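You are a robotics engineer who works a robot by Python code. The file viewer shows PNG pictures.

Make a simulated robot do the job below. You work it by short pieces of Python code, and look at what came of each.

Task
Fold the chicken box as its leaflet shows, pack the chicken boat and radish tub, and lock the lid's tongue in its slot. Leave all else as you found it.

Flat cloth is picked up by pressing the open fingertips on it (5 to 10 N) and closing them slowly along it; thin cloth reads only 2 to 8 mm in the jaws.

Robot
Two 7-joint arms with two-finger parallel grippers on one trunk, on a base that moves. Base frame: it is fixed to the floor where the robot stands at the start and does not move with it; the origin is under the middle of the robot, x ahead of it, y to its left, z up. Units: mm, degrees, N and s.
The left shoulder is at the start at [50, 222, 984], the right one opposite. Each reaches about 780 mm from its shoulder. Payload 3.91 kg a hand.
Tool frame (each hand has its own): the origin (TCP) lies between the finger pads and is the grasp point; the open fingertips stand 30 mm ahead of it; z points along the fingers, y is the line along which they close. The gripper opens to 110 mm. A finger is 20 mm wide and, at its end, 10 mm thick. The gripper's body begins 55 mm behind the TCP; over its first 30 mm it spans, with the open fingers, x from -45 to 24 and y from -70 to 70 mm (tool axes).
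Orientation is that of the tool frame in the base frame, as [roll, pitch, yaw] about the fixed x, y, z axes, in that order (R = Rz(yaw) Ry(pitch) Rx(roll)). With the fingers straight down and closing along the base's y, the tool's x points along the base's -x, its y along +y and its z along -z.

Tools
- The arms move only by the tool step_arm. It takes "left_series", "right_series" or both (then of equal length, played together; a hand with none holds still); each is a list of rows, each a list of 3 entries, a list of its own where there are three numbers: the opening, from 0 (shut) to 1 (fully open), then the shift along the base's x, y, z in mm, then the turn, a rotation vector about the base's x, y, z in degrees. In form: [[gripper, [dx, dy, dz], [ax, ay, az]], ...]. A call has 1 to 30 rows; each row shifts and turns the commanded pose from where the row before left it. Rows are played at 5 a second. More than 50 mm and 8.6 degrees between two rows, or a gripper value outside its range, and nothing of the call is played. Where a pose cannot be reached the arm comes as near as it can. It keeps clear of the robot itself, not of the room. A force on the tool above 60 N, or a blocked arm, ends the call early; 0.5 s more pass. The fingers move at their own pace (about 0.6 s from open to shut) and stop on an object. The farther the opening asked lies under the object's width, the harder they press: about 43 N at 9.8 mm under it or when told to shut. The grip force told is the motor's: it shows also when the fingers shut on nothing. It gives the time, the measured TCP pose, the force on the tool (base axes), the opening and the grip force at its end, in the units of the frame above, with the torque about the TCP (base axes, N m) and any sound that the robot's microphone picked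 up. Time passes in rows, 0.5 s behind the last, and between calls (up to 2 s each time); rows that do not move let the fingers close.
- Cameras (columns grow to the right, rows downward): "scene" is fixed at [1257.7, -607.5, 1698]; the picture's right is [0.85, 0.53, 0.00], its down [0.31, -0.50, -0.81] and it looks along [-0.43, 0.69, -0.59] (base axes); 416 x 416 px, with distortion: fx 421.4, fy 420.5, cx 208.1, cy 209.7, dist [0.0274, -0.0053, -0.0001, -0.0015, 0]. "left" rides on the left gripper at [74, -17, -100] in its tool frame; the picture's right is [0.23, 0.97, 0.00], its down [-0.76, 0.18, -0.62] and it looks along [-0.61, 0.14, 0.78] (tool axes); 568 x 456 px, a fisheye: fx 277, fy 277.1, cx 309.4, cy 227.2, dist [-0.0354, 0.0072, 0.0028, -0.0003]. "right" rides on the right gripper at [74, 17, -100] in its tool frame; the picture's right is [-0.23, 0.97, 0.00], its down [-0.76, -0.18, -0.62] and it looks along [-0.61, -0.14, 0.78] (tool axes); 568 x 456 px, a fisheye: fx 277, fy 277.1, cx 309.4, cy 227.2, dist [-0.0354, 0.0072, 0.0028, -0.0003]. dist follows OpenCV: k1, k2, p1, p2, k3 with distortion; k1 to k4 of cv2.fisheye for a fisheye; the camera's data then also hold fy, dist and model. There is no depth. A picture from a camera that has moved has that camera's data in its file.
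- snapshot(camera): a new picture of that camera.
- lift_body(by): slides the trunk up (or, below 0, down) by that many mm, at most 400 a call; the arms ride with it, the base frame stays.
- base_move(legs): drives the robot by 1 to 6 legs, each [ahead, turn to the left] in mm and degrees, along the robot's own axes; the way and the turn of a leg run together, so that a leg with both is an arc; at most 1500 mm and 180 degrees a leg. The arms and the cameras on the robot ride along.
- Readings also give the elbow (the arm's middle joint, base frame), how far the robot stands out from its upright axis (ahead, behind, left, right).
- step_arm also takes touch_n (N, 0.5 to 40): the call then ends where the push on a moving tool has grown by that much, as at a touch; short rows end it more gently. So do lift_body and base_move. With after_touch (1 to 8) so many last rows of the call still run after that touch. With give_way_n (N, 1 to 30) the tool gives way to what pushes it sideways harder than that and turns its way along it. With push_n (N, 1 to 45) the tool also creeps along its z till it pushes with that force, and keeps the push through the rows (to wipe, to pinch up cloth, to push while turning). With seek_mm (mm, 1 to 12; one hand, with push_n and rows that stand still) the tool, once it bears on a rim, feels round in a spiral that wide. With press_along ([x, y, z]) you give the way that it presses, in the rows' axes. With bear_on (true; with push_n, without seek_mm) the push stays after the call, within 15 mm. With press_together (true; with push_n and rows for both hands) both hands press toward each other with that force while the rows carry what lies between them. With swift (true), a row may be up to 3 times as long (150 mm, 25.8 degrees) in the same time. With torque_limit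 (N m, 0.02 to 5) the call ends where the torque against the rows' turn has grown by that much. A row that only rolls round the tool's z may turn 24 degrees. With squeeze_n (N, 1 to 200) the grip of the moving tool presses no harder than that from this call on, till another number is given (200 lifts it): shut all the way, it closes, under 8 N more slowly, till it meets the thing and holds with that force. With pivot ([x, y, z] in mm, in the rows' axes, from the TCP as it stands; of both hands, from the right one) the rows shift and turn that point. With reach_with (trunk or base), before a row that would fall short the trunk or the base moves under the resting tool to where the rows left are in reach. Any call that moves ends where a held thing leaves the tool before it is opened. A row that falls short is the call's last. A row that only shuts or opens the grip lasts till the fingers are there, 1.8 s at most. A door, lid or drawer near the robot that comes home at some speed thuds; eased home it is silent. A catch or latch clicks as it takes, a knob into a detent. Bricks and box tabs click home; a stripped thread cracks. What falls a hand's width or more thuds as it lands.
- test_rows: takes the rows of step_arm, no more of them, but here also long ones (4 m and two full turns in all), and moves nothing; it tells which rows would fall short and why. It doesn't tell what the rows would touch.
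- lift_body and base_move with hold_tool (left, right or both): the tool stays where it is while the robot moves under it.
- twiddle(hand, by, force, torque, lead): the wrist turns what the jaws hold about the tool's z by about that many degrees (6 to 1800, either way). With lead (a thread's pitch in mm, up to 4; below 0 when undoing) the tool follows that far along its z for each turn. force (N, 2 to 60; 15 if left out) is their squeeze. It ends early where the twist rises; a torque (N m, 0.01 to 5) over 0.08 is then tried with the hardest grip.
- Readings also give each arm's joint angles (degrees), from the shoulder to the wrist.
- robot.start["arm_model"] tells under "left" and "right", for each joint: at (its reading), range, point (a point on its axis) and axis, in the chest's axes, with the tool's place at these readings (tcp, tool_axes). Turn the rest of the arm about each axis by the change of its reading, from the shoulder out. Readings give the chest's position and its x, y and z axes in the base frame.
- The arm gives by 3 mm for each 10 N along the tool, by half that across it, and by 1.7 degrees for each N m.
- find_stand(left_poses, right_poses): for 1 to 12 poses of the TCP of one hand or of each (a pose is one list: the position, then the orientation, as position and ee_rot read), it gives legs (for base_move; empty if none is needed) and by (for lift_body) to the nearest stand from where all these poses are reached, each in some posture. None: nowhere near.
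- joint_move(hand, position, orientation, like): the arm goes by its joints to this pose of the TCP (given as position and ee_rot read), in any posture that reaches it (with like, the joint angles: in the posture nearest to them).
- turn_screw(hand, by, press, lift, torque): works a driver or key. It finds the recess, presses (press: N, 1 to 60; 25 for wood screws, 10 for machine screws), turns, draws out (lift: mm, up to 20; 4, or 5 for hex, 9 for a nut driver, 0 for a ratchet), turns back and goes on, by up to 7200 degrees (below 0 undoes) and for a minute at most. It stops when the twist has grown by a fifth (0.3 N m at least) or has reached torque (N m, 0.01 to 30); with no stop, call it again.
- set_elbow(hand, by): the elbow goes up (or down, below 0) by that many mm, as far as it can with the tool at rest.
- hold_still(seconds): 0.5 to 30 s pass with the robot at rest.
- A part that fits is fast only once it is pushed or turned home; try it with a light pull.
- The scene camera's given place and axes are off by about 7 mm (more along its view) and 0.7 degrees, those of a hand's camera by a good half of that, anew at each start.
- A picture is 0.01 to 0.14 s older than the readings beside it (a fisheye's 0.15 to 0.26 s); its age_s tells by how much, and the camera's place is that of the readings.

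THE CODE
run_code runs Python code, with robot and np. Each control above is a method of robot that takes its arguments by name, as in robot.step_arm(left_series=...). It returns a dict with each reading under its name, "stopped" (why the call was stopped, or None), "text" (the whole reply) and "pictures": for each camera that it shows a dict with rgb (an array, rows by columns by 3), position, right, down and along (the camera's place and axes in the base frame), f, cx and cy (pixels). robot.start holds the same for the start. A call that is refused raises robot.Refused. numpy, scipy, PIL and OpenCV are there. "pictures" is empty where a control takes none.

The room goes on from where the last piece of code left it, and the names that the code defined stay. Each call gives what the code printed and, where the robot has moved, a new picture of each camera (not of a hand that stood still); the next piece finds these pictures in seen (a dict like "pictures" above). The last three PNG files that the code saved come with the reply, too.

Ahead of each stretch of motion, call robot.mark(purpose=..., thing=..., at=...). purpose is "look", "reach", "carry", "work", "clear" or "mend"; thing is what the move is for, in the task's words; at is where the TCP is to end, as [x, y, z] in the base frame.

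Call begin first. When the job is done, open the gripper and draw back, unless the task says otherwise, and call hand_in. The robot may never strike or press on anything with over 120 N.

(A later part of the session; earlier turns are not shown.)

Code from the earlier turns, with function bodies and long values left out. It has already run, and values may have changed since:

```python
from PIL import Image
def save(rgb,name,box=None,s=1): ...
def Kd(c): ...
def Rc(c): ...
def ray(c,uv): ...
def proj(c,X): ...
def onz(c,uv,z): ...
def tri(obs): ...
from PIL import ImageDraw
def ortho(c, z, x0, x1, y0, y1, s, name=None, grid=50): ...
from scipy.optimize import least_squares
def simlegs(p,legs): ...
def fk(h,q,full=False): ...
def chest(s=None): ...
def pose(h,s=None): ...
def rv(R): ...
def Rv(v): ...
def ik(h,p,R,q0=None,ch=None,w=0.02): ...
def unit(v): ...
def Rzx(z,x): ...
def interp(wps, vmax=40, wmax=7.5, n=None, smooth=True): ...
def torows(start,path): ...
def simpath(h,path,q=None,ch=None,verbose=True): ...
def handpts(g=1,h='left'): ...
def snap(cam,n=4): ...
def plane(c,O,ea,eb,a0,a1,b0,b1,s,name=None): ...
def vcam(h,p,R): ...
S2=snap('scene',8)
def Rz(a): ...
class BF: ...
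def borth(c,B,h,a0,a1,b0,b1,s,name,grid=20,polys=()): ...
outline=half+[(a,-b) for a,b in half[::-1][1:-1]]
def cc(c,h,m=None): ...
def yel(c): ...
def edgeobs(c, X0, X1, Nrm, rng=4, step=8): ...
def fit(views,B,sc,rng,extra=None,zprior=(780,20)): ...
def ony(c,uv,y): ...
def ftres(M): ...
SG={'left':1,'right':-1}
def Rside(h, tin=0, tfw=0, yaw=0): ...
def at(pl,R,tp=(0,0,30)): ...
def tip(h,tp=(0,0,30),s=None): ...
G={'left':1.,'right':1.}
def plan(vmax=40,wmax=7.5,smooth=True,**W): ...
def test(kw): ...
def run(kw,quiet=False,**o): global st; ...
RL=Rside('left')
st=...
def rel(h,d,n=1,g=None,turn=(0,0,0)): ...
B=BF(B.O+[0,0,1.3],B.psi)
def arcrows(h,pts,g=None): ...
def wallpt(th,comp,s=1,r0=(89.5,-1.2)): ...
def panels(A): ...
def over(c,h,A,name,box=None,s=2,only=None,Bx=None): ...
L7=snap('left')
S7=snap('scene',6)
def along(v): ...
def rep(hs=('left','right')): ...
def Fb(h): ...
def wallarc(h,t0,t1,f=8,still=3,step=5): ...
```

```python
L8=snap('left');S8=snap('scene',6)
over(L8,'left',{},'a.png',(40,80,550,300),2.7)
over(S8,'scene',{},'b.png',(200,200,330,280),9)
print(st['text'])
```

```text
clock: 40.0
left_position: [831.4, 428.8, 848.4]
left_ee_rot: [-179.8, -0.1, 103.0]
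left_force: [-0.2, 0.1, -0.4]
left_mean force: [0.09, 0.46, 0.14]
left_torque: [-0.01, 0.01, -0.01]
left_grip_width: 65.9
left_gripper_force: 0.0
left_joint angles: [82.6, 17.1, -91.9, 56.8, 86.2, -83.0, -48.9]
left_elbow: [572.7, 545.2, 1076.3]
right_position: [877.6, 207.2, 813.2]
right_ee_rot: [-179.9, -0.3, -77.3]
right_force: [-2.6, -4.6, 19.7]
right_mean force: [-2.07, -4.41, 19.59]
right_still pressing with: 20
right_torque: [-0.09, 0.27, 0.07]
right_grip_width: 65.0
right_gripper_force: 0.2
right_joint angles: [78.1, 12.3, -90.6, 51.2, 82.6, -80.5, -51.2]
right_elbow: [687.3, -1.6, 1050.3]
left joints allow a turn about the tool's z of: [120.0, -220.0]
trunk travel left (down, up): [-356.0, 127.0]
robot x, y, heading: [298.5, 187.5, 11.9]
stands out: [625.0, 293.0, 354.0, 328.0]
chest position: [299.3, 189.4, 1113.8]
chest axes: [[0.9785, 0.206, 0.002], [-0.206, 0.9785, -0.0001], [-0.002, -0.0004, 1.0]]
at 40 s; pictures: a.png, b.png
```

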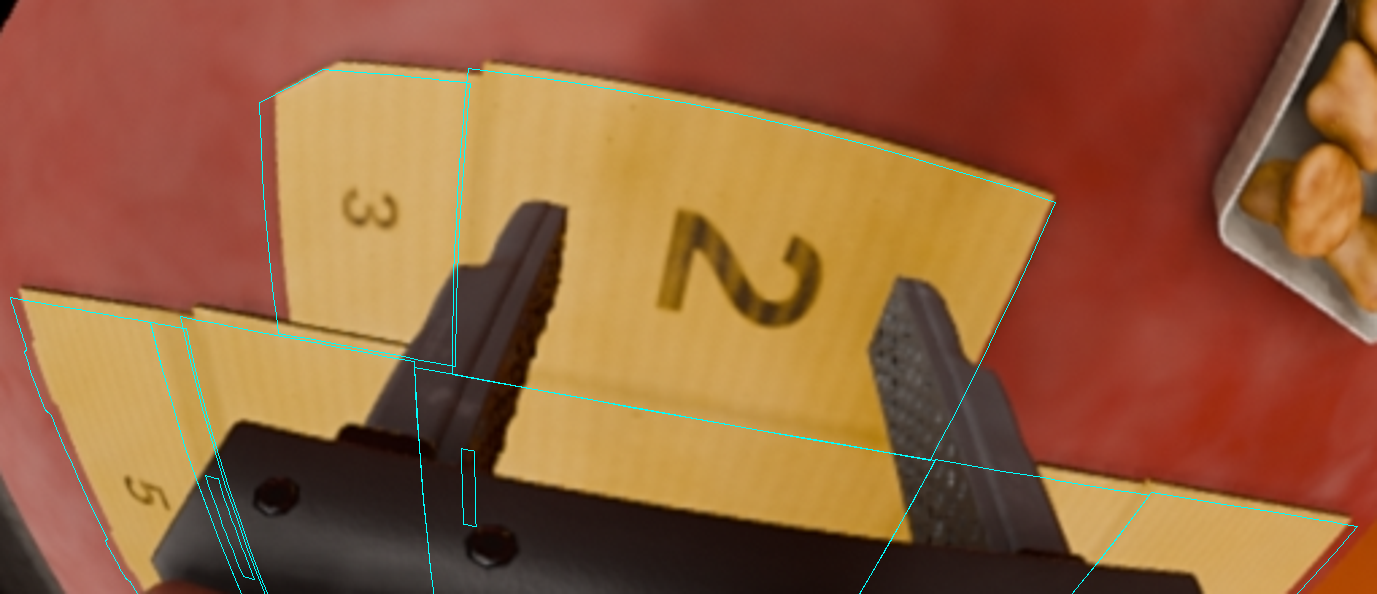

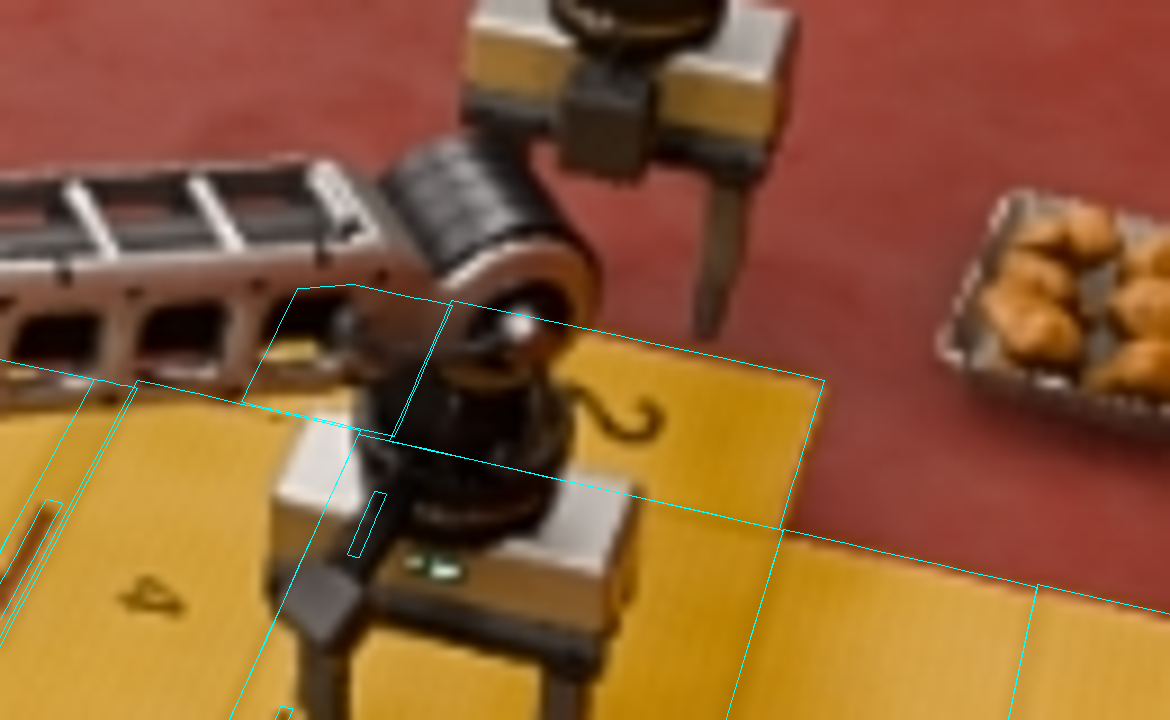

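```python
def scoop(h,th,tau,rho,gam,m,gap=0,Lr=89.5,yb=35.5):
    # pose in the box frame, from the crease (mid-plane); near finger's side face bears on the panel's outer corner, m up from its tip
    s=SG[h];R=Rv([-s*tau,0,0])@Rz(s*gam)@Rv([0,-rho,0])@Rzx([0,0,-1],[0,s,0])
    K=wallpt(th,0,s,(Lr,-1.5))+[0,s*gap,0]
    return K-R@np.array([-10,-s*yb,30-m]),R
def lrows(h,ps,g=None):
    return {h+'_series':[[G[h] if g is None else g,(B.R@(q[0]-p[0])).tolist(),(B.R@rv(q[1]@p[1].T)).tolist()] for p,q in zip(ps,ps[1:])]}
SEQ=[(0,0,0,-1.5,0,1.9),(2.85,0,3.5,-1.5,4.15,1.9),(5.7,0,7,-1.5,8.3,1.7),(6.6,3,7,1,8.3,-.5),(9,11,7,1.5,8.3,-.5),(12,19,7,1.5,8.3,-.5),(16,27,7,1.5,8.3,0),(21,35,7,1.5,8.3,0)]
ps=[scoop('left',*a) for a in SEQ]
robot.mark(purpose='mend',thing='chicken box: left side wall',at=at([78,210,-3],RL).tolist())
R0=B.R@ps[0][1]
kw,_=plan(vmax=15,left=[(at([79,200,27],R0),R0,.6),(at([79,211,8],R0),R0,.6)]);run(kw,quiet=True)
run(rel('left',[0,0,-16],6),touch_n=3)
robot.mark(purpose='work',thing='chicken box: fold the left side wall up',at=at([78,85,80],RL).tolist())
k=rel('left',[0,-4,-1],2);k['left_series']+=rel('left',[0,0,0],4)['left_series']
run(k,push_n=11,press_along=along([0,-1,0]))
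if abs(tip('left')[1]-206.5)<3 and Fb('left')[1]>6:
    run(lrows('left',ps),push_n=10,press_along=along([0,-1,0]))
```

```text
left tip [ 78.99 210.55  -2.08] F [ 0.36  0.22 -0.1 ] T [-0.01  0.02  0.  ] w 65.9 gf 0.0
right tip [ 74.85 -55.7   -0.18] F [-2.78 -3.16 18.8 ] T [-0.02  0.26  0.02] w 65.0 gf 0.5
  >> ["stopped in row 6 (left hand): the force on the tool changed by as much as was asked; the commanded pose now lies on the row's line, as far along as th"]
left tip [ 79.81 204.83  -3.77] F [-0.84 10.47  3.58] T [0.22 0.08 0.2 ] w 65.9 gf 0.0
right tip [ 74.9  -55.77  -0.18] F [-2.2  -4.07 20.38] T [-0.03  0.35 -0.01] w 65.0 gf 0.3
left tip [ 78.08 189.68  18.46] F [-0.6  6.3 -0.4] T [ 0.08 -0.04 -0.17] w 65.8 gf 0.0
right tip [ 76.99 -57.39  -0.48] F [-1.03 -5.82 21.7 ] T [-0.05  0.3   0.11] w 64.9 gf 0.1
at 46 s; pictures: scene, left
```

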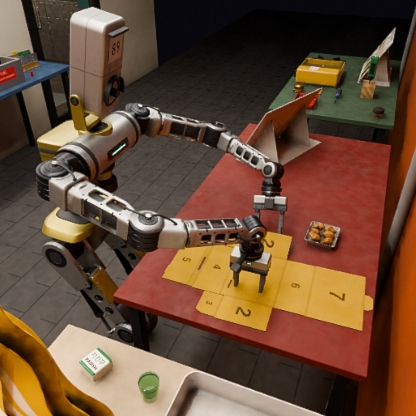

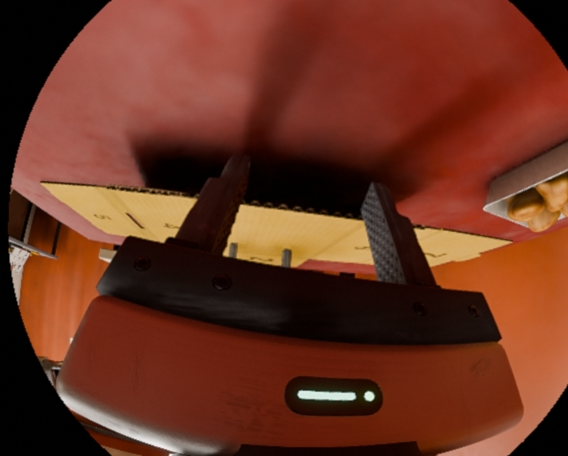

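```python
def wallpose(h,th,r,tau,a=80,rho=0,gap=0):
    s=SG[h];R=B.R@Rv([-s*tau,0,0])@Rv([0,-rho,0])@Rzx([0,0,-1],[0,s,0])
    K=np.array([a,s*106,-1.5])+wallpt(th,0,s,(r,-1.5-gap))
    return at(K,R,(-10,0,30)),R,G[h]
def wallth(h):
    s=SG[h];o=[]
    for y in(-35.5,35.5):
        t=tip(h,(-10,s*y,30));d=np.array([s*t[1]-106,t[2]+1.5]);r=np.linalg.norm(d);o.append((round(np.degrees(np.arctan2(d[1],d[0])+1.5/r),1),round(r,1)))
    return o
def wallM(h):
    s=SG[h];t=tip(h,(-10,0,30));F=Fb(h);return round((s*F[1]*(t[2]+1.5)-F[2]*(s*t[1]-106))/1000,3)
def still(kw,n):
    for k in kw: kw[k]=kw[k]+[[kw[k][-1][0],[0,0,0],[0,0,0]]]*n
    return kw
def direct(**W): return {h+'_series':torows(pose(h),w) for h,w in W.items()}
print(wallth('left'))
w=[wallpose('left',th,r,tau,79,rho) for th,r,tau,rho in[(27,77,35,6),(36,75,35,4),(46,73,35,2),(57,72,33,0),(68,71,30,0),(79,70,27,0),(90,70,24,0)]]
run(still(direct(left=w),4));print(wallth('left'),wallM('left'))
```

```text
[(np.float64(18.3), np.float64(75.8)), (np.float64(21.2), np.float64(83.5))]
left tip [ 79.65 115.13  65.32] F [-0.29  2.01 -0.14] T [ 0.1  -0.02 -0.05] w 65.9 gf 0.0
right tip [ 76.99 -57.44  -0.48] F [-1.38 -5.48 21.15] T [-0.09  0.33  0.07] w 64.9 gf 0.1
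[(np.float64(91.4), np.float64(71.0)), (np.float64(91.0), np.float64(70.9))] 0.142
at 49 s; pictures: scene, left
```

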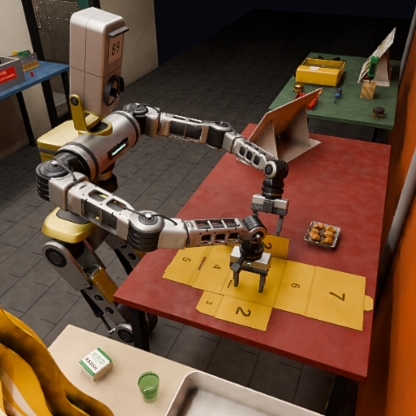

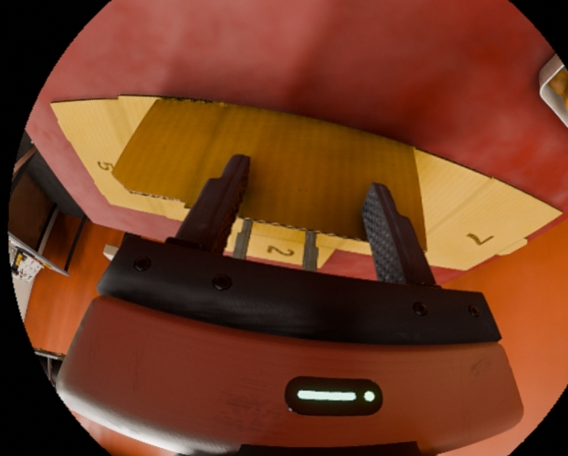

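```python
w=[wallpose('left',th,70,24,79) for th in(98,106,112)]
run(still(direct(left=w),4),quiet=True);print(wallth('left'),wallM('left'),Fb('left'))
w=[wallpose('left',th,70,24,79) for th in(104,96,88)]
run(still(direct(left=w),4),quiet=True);print(wallth('left'),wallM('left'),Fb('left'))
L9=snap('left');over(L9,'left',{'wl':88},'a.png',(40,60,560,300),2.6)
```

```text
[(np.float64(112.2), np.float64(70.0)), (np.float64(112.2), np.float64(70.1))] 0.111 [0.73 1.3  1.02]
[(np.float64(88.0), np.float64(69.9)), (np.float64(88.0), np.float64(69.9))] 0.055 [-0.04  0.81  0.34]
at 52 s; pictures: scene, left, a.png
```

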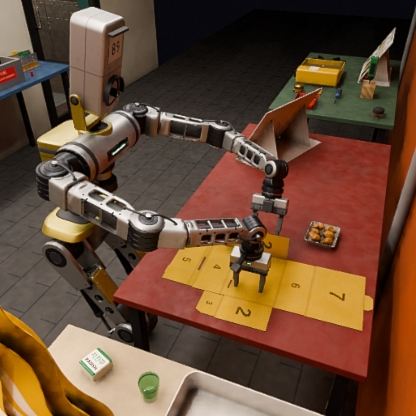

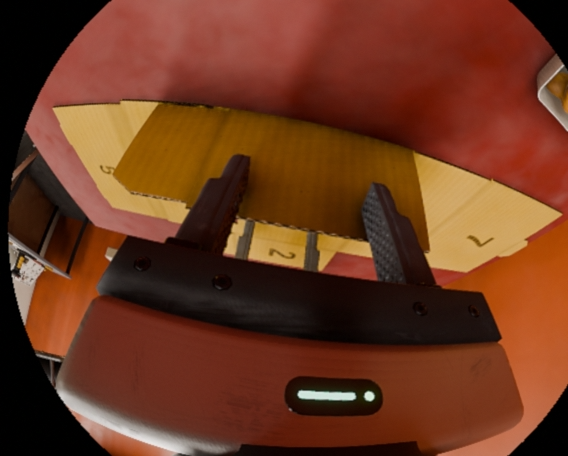

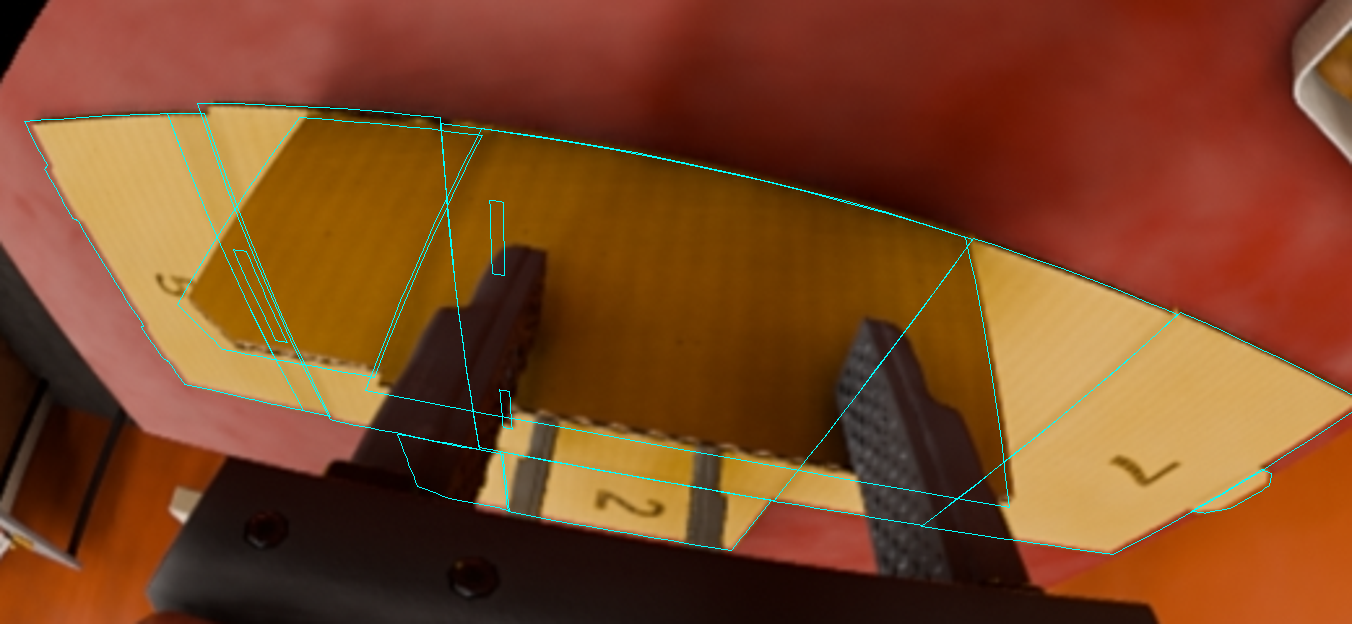

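```python
w=[wallpose('left',th,70,tau,79) for th,tau in[(100,22),(112,20),(122,18),(128,18),(128,18),(128,18),(116,16),(102,14),(88,12),(74,10)]]
w[-1]=wallpose('left',74,76,16,79)
run(still(direct(left=w),2),quiet=True);print(wallth('left'),wallM('left'),Fb('left'))
L9=snap('left');S9=snap('scene',6);over(L9,'left',{'wl':88},'a.png',(40,60,560,300),2.6);over(S9,'scene',{'wl':88},'b.png',(200,200,330,280),9)
```

```text
[(np.float64(73.7), np.float64(75.4)), (np.float64(73.6), np.float64(75.6))] 0.044 [-0.29  0.59 -0.05]
at 54 s; pictures: scene, left, a.png, b.png
```

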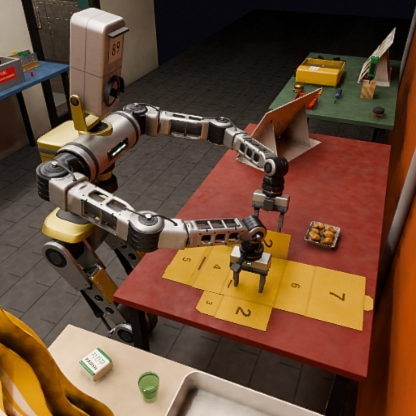

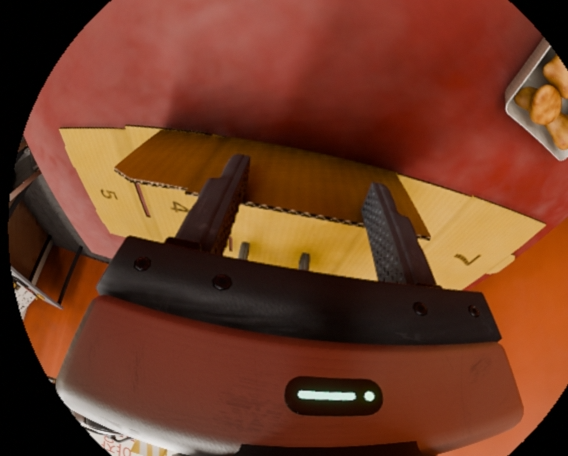

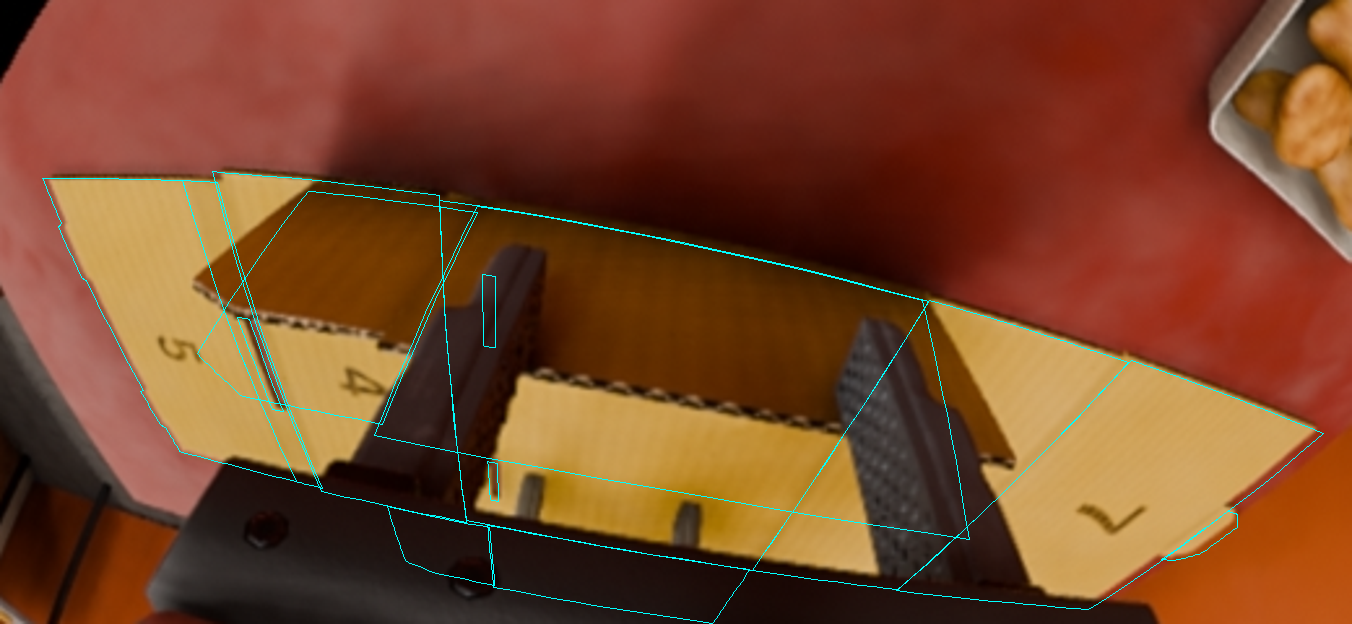

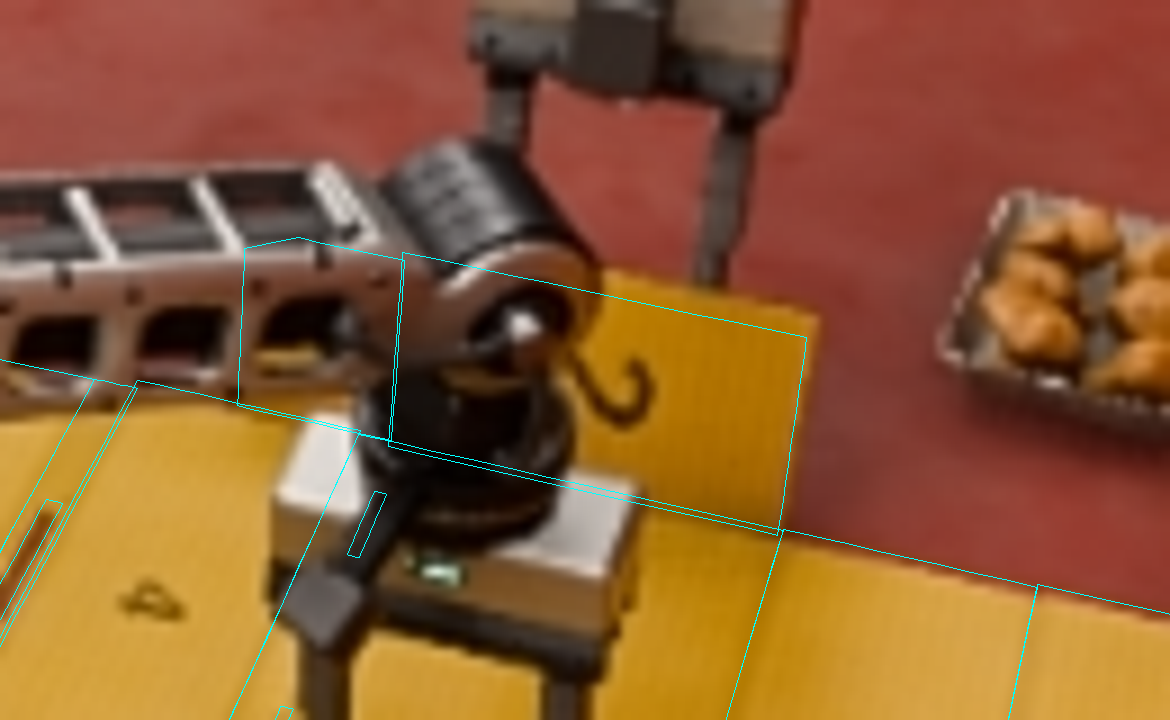

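```python
st=robot.hold_still(seconds=5);print(wallth('left'),wallM('left'),Fb('left'),st['left_torque'])
st=robot.hold_still(seconds=5);print(wallth('left'),wallM('left'),Fb('left'),st['left_torque'])
L10=snap('left');over(L10,'left',{'wl':74},'a.png',(40,60,560,300),2.6)
print(np.abs(L10['rgb'].astype(float)-L9['rgb']).mean())
```

```text
[(np.float64(73.7), np.float64(75.4)), (np.float64(73.6), np.float64(75.4))] 0.028 [0.03 0.47 0.24] [-0.01, -0.03, -0.02]
[(np.float64(73.7), np.float64(75.4)), (np.float64(73.6), np.float64(75.4))] 0.031 [0.09 0.45 0.04] [0.01, 0.03, 0.0]
5.059384266123054
at 64 s; pictures: scene, a.png
```

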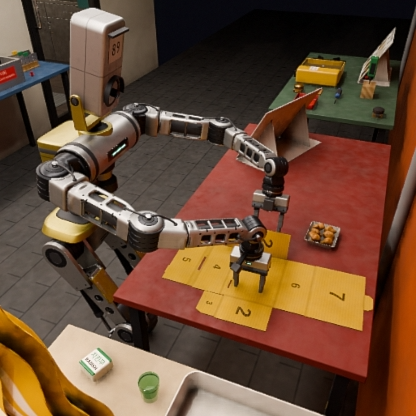

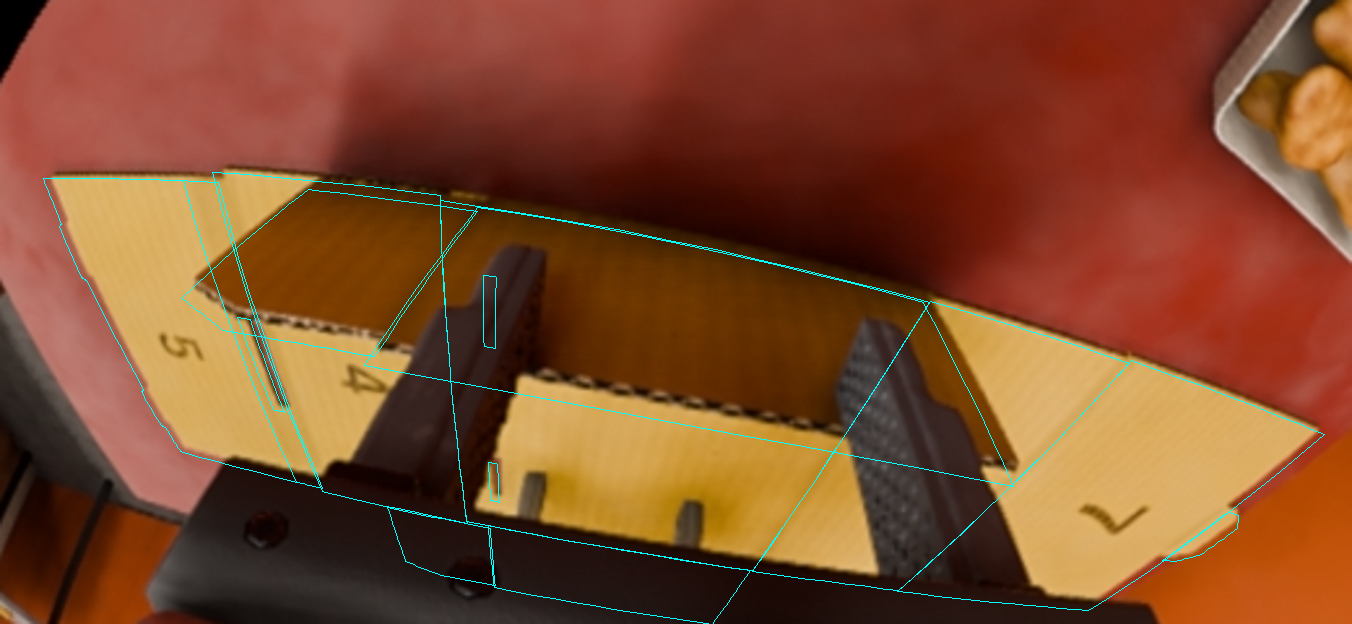

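```python
w=[wallpose('left',th,r,tau,79) for th,r,tau in[(88,72,16),(103,70,15),(118,68,14),(130,66,13)]]
run(direct(left=w),quiet=True)
w=[wallpose('left',th,r,tau,79) for th,r,tau in[(140,65,12),(150,64,11),(160,64,10),(170,64,10)]]
kw=still(direct(left=w),6);print(test(kw))
run(kw,touch_n=5);print(wallth('left'),wallM('left'),Fb('left'))
L11=snap('left');over(L11,'left',{'wl':wallth('left')[0][0]},'a.png',(40,40,560,300),2.6)
```

```text
every row is in reach
left tip [80.26 66.16 39.28] F [-0.55  2.08  2.8 ] T [ 0.04 -0.06  0.05] w 65.8 gf 0.0
right tip [ 77.08 -57.09  -0.48] F [ 1.18 -3.76 20.4 ] T [-0.02  0.36  0.06] w 64.9 gf 0.1
  >> ["stopped in row 2 (left hand): the force on the tool changed by as much as was asked; the commanded pose now lies on the row's line, as far along as th"]
[(np.float64(140.4), np.float64(65.6)), (np.float64(140.6), np.float64(65.6))] 0.228 [-0.55  2.08  2.8 ]
at 67 s; pictures: scene, left, a.png
```

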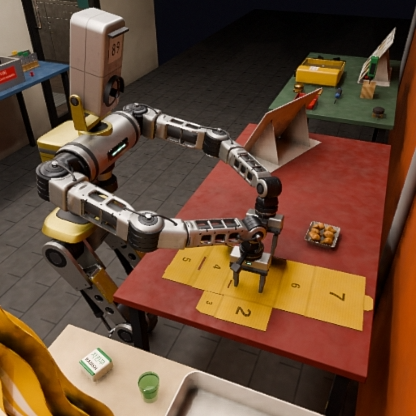

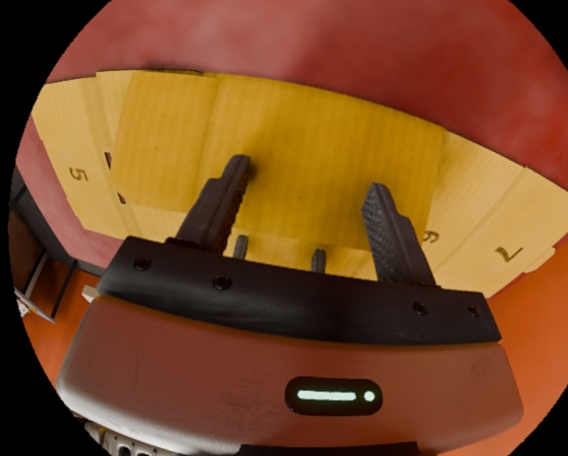

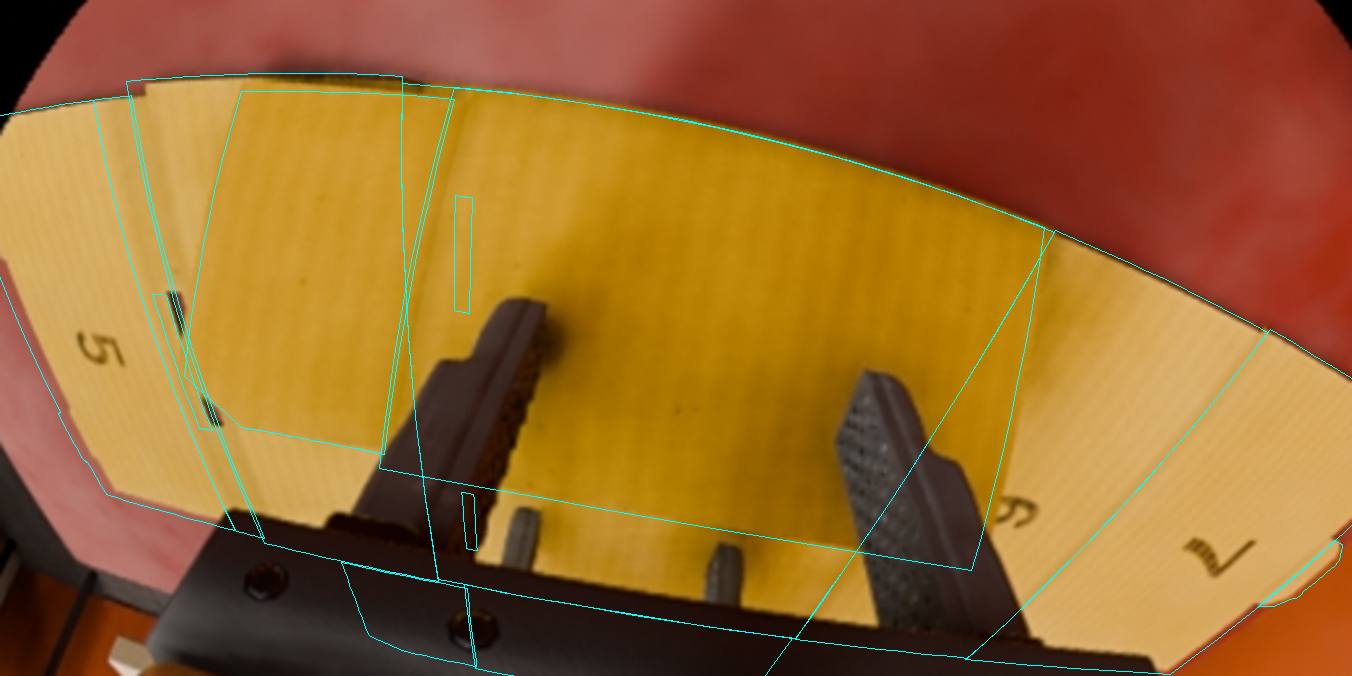

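```python
run(direct(left=[wallpose('left',135,66,12,80)]),quiet=True)
for i in range(3):
    st=robot.hold_still(seconds=2);print(st['clock'],wallth('left'),wallM('left'),Fb('left'))
w=[wallpose('left',th,r,tau,79) for th,r,tau in[(120,68,14),(105,70,16),(90,72,18)]]
run(still(direct(left=w),8),quiet=True);print(wallth('left'),wallM('left'),Fb('left'))
```

```text
69.7 [(np.float64(133.2), np.float64(65.7)), (np.float64(133.2), np.float64(65.9))] 0.086 [-0.01  0.82  1.03]
71.7 [(np.float64(133.2), np.float64(65.7)), (np.float64(133.2), np.float64(65.9))] 0.08 [-0.28  0.91  0.81]
73.7 [(np.float64(133.2), np.float64(65.7)), (np.float64(133.2), np.float64(65.9))] 0.101 [-0.37  0.99  1.19]
[(np.float64(90.6), np.float64(71.1)), (np.float64(90.8), np.float64(71.2))] 0.036 [-0.04  0.5   0.06]
at 76 s; pictures: scene, left
```

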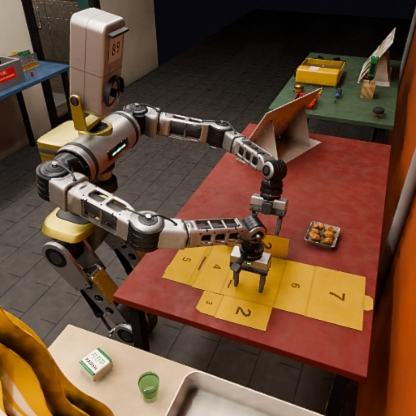

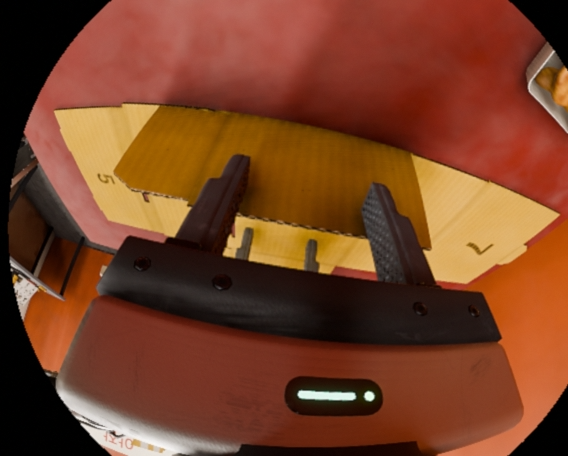

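```python
c=cc(vcam('right',np.zeros(3),np.eye(3)),'right')
for u in[(172,178),(290,168),(440,338),(528,343),(885,795),(640,865)]:
    v=ray(c,(384.5+u[0]/8,129.5+u[1]/8));print(c['position']+v*(10-c['position'][0])/v[0])
RL=Rside('left');RRt=Rside('right')
psr=[scoop('right',*a) for a in SEQ];R0=B.R@psr[0][1]
R1=Rside('left',10)
kw,paths=plan(vmax=25,left=[(at([79,126,88],R1),R1,.6),(at([79,105,108],R1),R1,.6),(at([79,68,85],RL),RL,.6),(at([79,55,14],RL),RL,.6)],
  right=[(at([77,-62,22],RRt),RRt,.6),(at([78,-130,42],RRt),RRt,.6),(at([79,-200,34],R0),R0,.6),(at([79,-211,20],R0),R0,.6)])
t=test(kw);print(t)
if 'short' not in t:
    robot.mark(purpose='reach',thing='chicken box: right side wall',at=at([79,-211,-3],R0).tolist())
    run(kw)
    R12=snap('right');S12=snap('scene',6);L12=snap('left')
    over(R12,'right',{'wl':63},'a.png',(40,60,560,300),2.6);over(S12,'scene',{'wl':63},'b.png',(150,200,390,350),5);over(L12,'left',{'wl':63},'c.png',(40,0,560,300),2.6)
```

```text
[10.   54.42 29.31]
[10.   62.62 28.32]
[10.   63.17  3.72]
[10.   68.13  1.76]
[ 10.    68.48 -39.37]
[ 10.    54.96 -40.24]
every row is in reach
left tip [80.65 55.1  14.02] F [-0.01  0.82 -0.4 ] T [ 0.03 -0.02  0.01] w 65.9 gf 0.1
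right tip [  78.04 -209.23    6.92] F [0.78 1.15 0.  ] T [0.05 0.02 0.02] w 64.9 gf 0.1
at 79 s; pictures: scene, right, left, a.png, b.png, c.png
```

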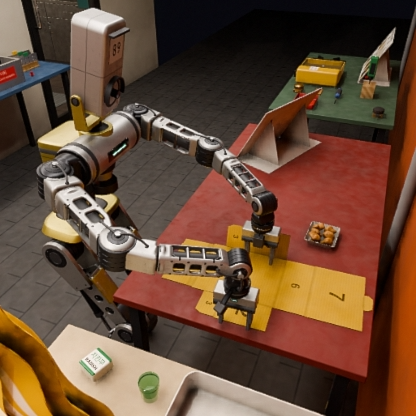

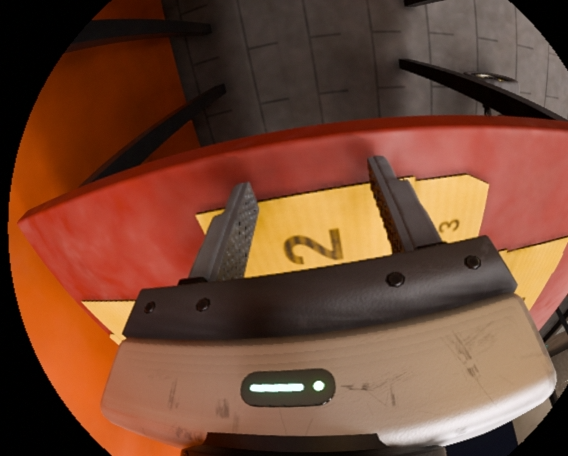

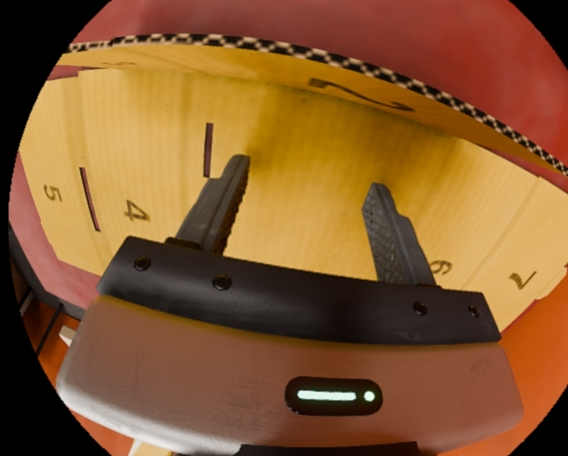

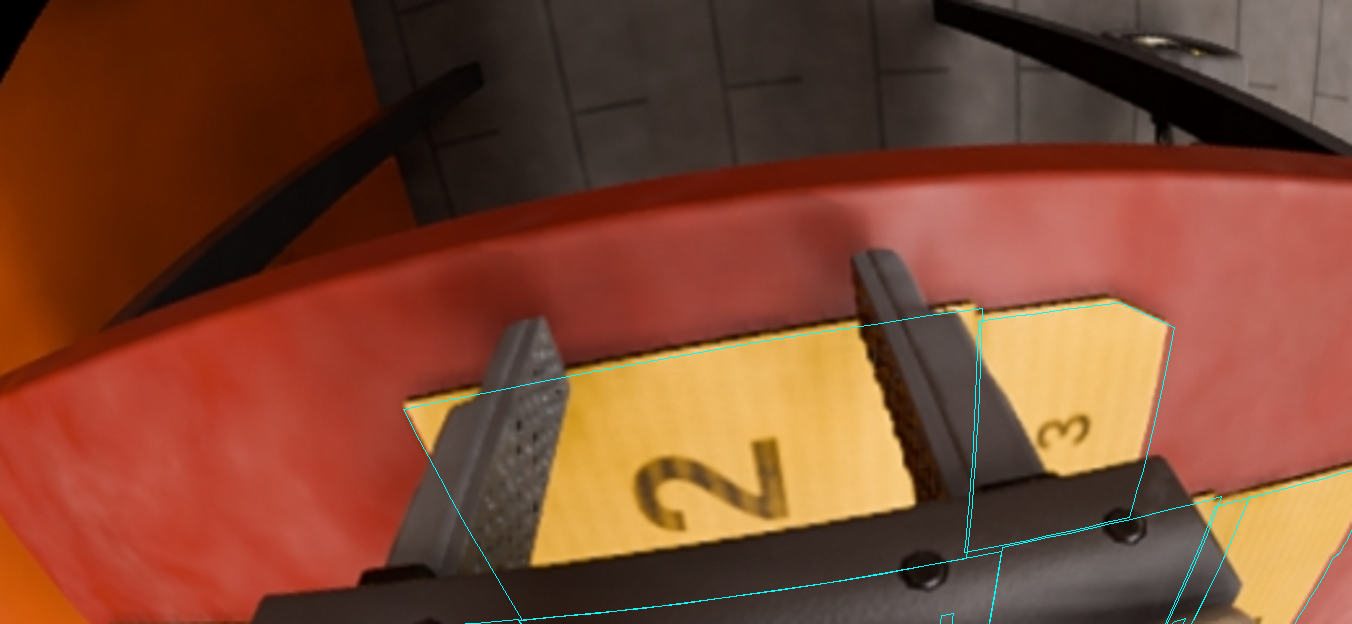

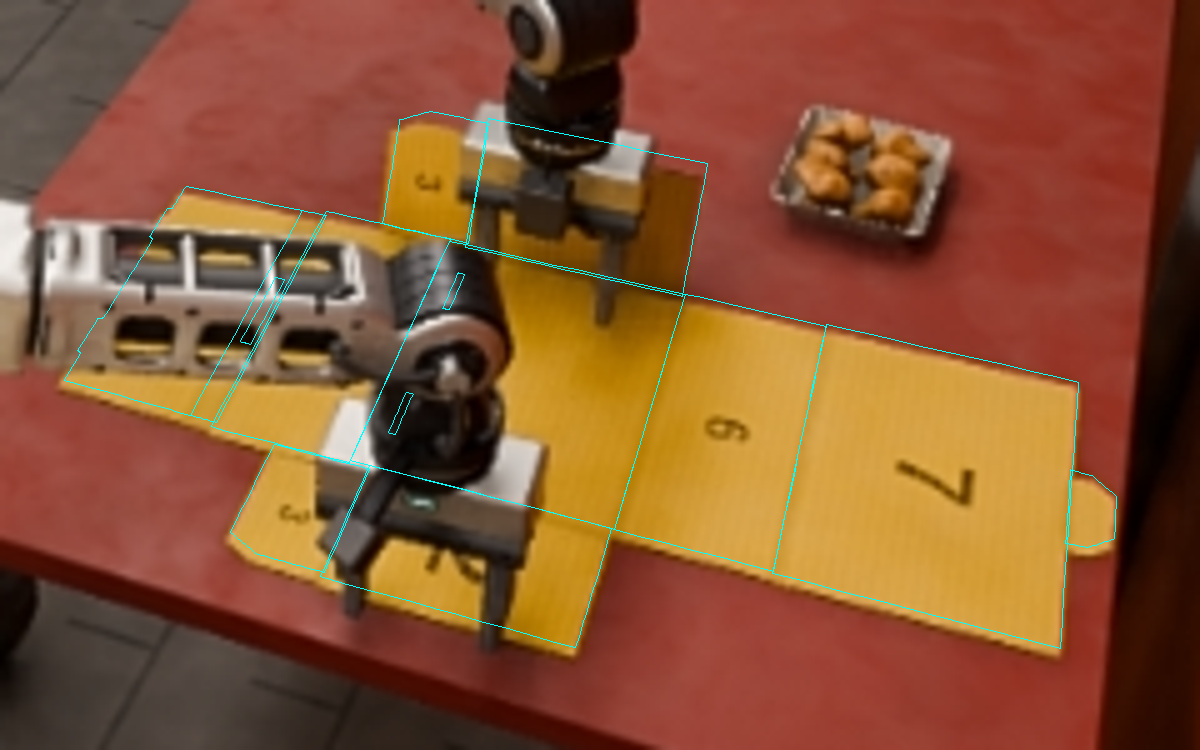

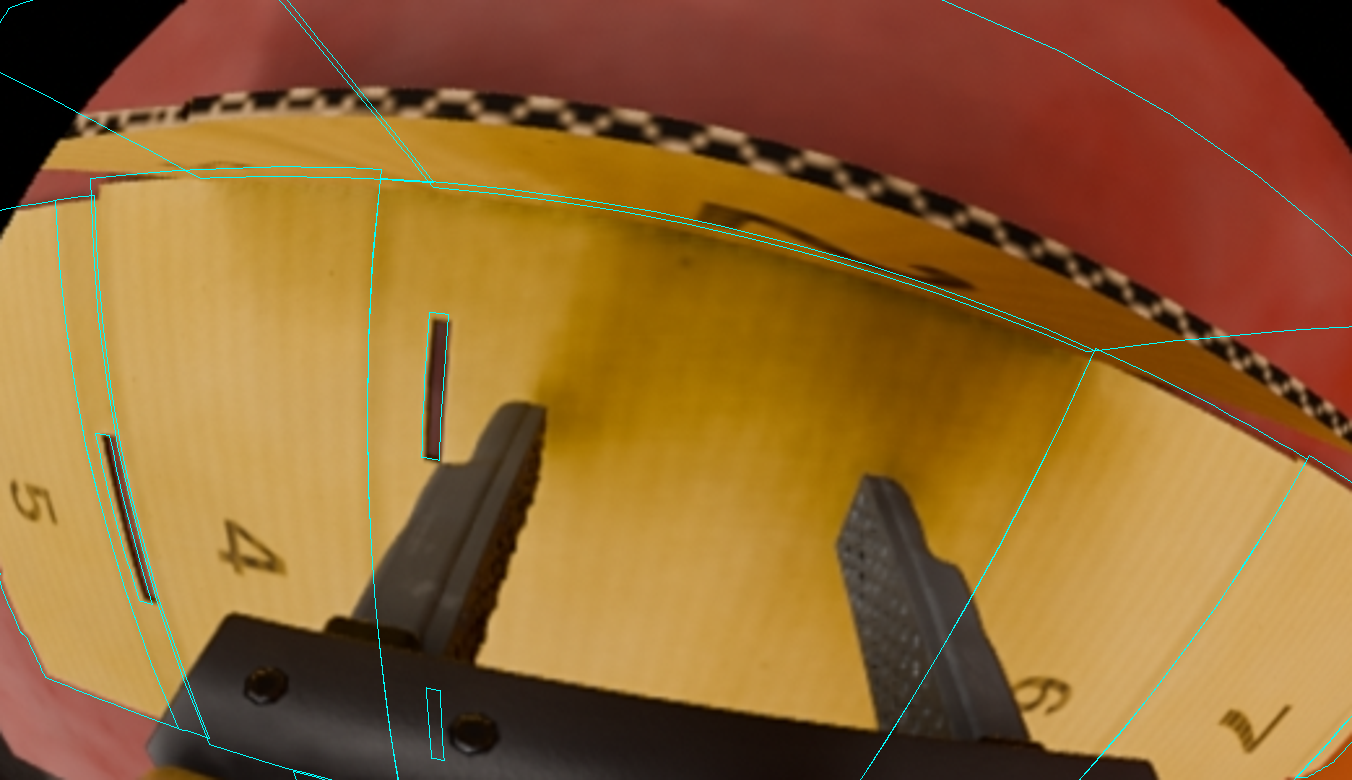

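```python
def edgeang(c,h,uv,s):
    c=cc(c,h);o=B.l(c['position']);v=ray(c,uv)@B.R;o=np.array([s*o[1]-106,o[2]+1.5]);v=np.array([s*v[1],v[2]])
    return [round(float(np.degrees(np.arctan2(*(o+t*v)[::-1]))),1) for t in np.roots([v@v,2*o@v,o@o-89.5**2]).real]
print(edgeang(L12,'left',(40+700/2.6,140/2.6),1))
robot.mark(purpose='work',thing='chicken box: hold the floor panel down',at=at([79,55,0],RL).tolist())
run(rel('left',[0,0,-20],5),touch_n=3,quiet=True)
run(rel('left',[0,0,0],4),push_n=18,bear_on=True)
robot.mark(purpose='work',thing='chicken box: fold the right side wall up',at=at([79,-66,40],RRt).tolist())
run(rel('right',[0,-210.5-tip('right')[1],-17],6),touch_n=3)
k=rel('right',[0,4,-1],2);k['right_series']+=rel('right',[0,0,0],4)['right_series']
run(k,push_n=11,press_along=along([0,1,0]))
if abs(tip('right')[1]+206.5)<3 and Fb('right')[1]<-6:
    run(lrows('right',psr),push_n=10,press_along=along([0,1,0]));print(wallth('right'))
```

```text
[-82.0, 77.2]
left tip [80.27 54.7   0.42] F [-2.22  0.55 13.29] T [0.06 0.08 0.05] w 65.7 gf 0.2
right tip [  76.72 -210.75    8.92] F [-0.22  0.09  0.13] T [-0.01  0.03  0.  ] w 64.9 gf 0.0
left tip [80.27 54.75  0.42] F [-3.14  0.62 18.2 ] T [0.08 0.05 0.06] w 65.7 gf 0.1
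right tip [  76.35 -209.23   -3.68] F [ 0.16 -1.06 -0.4 ] T [-0.02 -0.01  0.  ] w 64.9 gf 0.0
  >> ["stopped in row 6 (right hand): the force on the tool changed by as much as was asked; the commanded pose now lies on the row's line, as far along as t"]
left tip [80.2  54.92  0.62] F [-2.7   2.15 18.04] T [0.08 0.13 0.1 ] w 65.7 gf 0.1
right tip [  77.34 -207.01   -2.27] F [ -0.63 -11.16   3.04] T [-0.23 -0.06 -0.34] w 64.8 gf 0.0
left tip [80.48 57.22 -1.08] F [-1.3   5.94 18.2 ] T [ 0.12  0.18 -0.16] w 66.0 gf 0.0
right tip [  76.79 -193.     18.36] F [ 0.36 -5.11  0.8 ] T [-0.05  0.01  0.23] w 64.9 gf 0.0
[(np.float64(17.7), np.float64(79.2)), (np.float64(20.2), np.float64(86.5))]
at 86 s; pictures: scene, right, left
```

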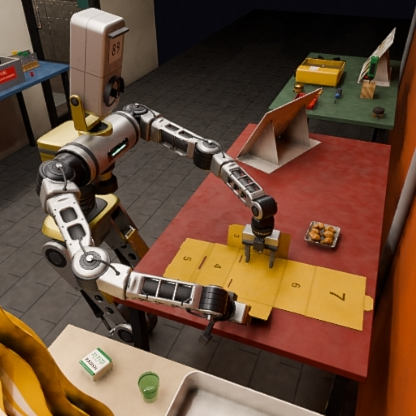

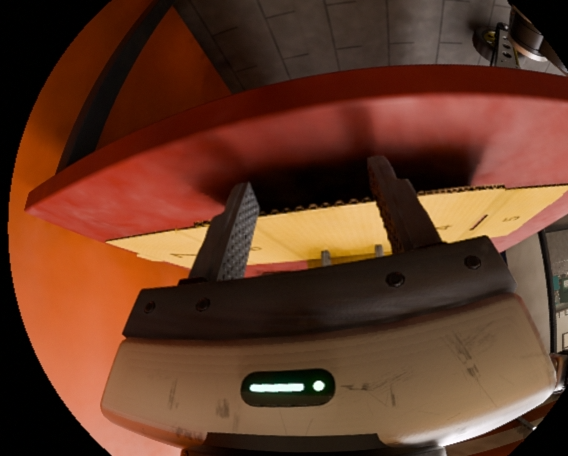

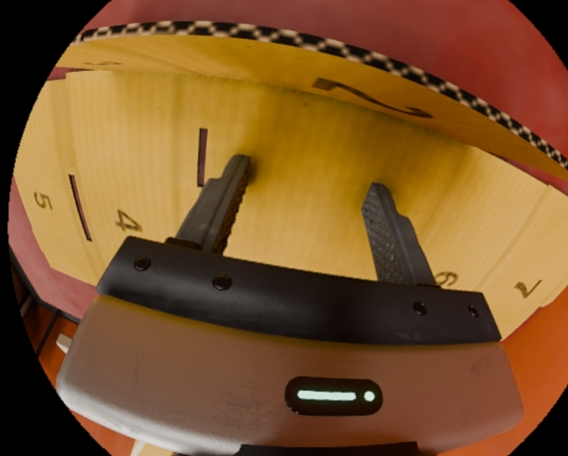

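```python
def fitB(cs,edges,B0,rngs=(5,4)):
    b=B0
    for rng in rngs:
        obs=[]
        for h,c in cs:
            c2=cc(c,h)
            for p,q in edges:
                p=np.array([*p,0.]);q=np.array([*q,0.]);d=unit(q-p);n=b.R@np.array([-d[1],d[0],0])
                for t,u,nn in edgeobs(c2,b.w(p),b.w(q),n,rng): obs.append((c2,p+t*(q-p),u,nn))
        f=lambda x:np.array([(proj(c2,BF([x[0],x[1],B0.O[2]],x[2]).w(X))-u)@nn for c2,X,u,nn in obs])
        r=least_squares(f,[b.O[0],b.O[1],b.psi],loss='soft_l1',f_scale=.5);b=BF([r.x[0],r.x[1],B0.O[2]],r.x[2])
    print('fit',len(obs),round(float(np.std(r.fun)),2),B0.l(b.O),round(b.psi-B0.psi,2));return b
ALL=list(zip(outline,outline[1:]+outline[:1]))
EF=[(p,q) for p,q in ALL if max(abs(p[1]),abs(q[1]))<110]
EL=[(p,q) for p,q in EF if p[0]>100]
fitB([('scene',S2)],EF,B);fitB([('scene',snap('scene',6))],EF,B)
w=[wallpose('right',th,r,tau,78,rho) for th,r,tau,rho in[(27,78,35,6),(36,75,35,4),(46,73,35,2),(57,72,33,0),(68,71,30,0),(79,70,27,0),(90,70,24,0),(103,70,20,0),(116,68,16,0),(128,66,13,0)]]
run(direct(right=w),quiet=True)
w=[wallpose('right',th,66,12,78) for th in(134,140,146)]
run(direct(right=w),touch_n=3.5);print(wallth('right'),wallM('right'))
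st=robot.hold_still(seconds=10);print(wallth('right'),wallM('right'))
w=[wallpose('right',th,r,tau,78) for th,r,tau in[(125,68,12),(108,70,14),(90,72,16),(74,76,18),(66,78,18)]]
run(direct(right=w));print(wallth('right'))
R13=snap('right');L13=snap('left');S13=snap('scene',6);fitB([('scene',S13)],EF,B)
over(R13,'right',{'wl':77,'wr':77},'a.png',(40,60,560,300),2.6);over(L13,'left',{'wl':77,'wr':77},'b.png',(40,0,560,300),2.6)
```

```text
fit 138 0.17 [-0.76 -3.82  0.  ] 0.14
fit 121 0.17 [ 0.53 -2.3   0.  ] -0.23
left tip [80.53 57.22 -1.08] F [-1.06  5.17 17.5 ] T [ 0.12  0.23 -0.11] w 66.0 gf 0.1
right tip [ 78.46 -67.82  44.09] F [ 0.59 -0.55  1.9 ] T [ 0.04 -0.02  0.02] w 64.8 gf 0.1
  >> ["stopped in row 3 (right hand): the force on the tool changed by as much as was asked; the commanded pose now lies on the row's line, as far along as t"]
[(np.float64(136.5), np.float64(67.5)), (np.float64(136.3), np.float64(67.8))] 0.117
[(np.float64(136.7), np.float64(67.6)), (np.float64(136.6), np.float64(67.8))] 0.144
left tip [80.58 56.95 -1.08] F [ 0.29  5.27 17.8 ] T [ 0.08  0.24 -0.09] w 66.0 gf 0.1
right tip [  78.85 -149.8    63.54] F [-0.25 -0.66 -0.2 ] T [-0.02 -0.01 -0.01] w 64.9 gf 0.0
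[(np.float64(64.5), np.float64(76.4)), (np.float64(64.4), np.float64(76.3))]
fit 100 0.17 [ 1.16 -2.72  0.  ] -0.13
at 102 s; pictures: scene, right, a.png, b.png
```

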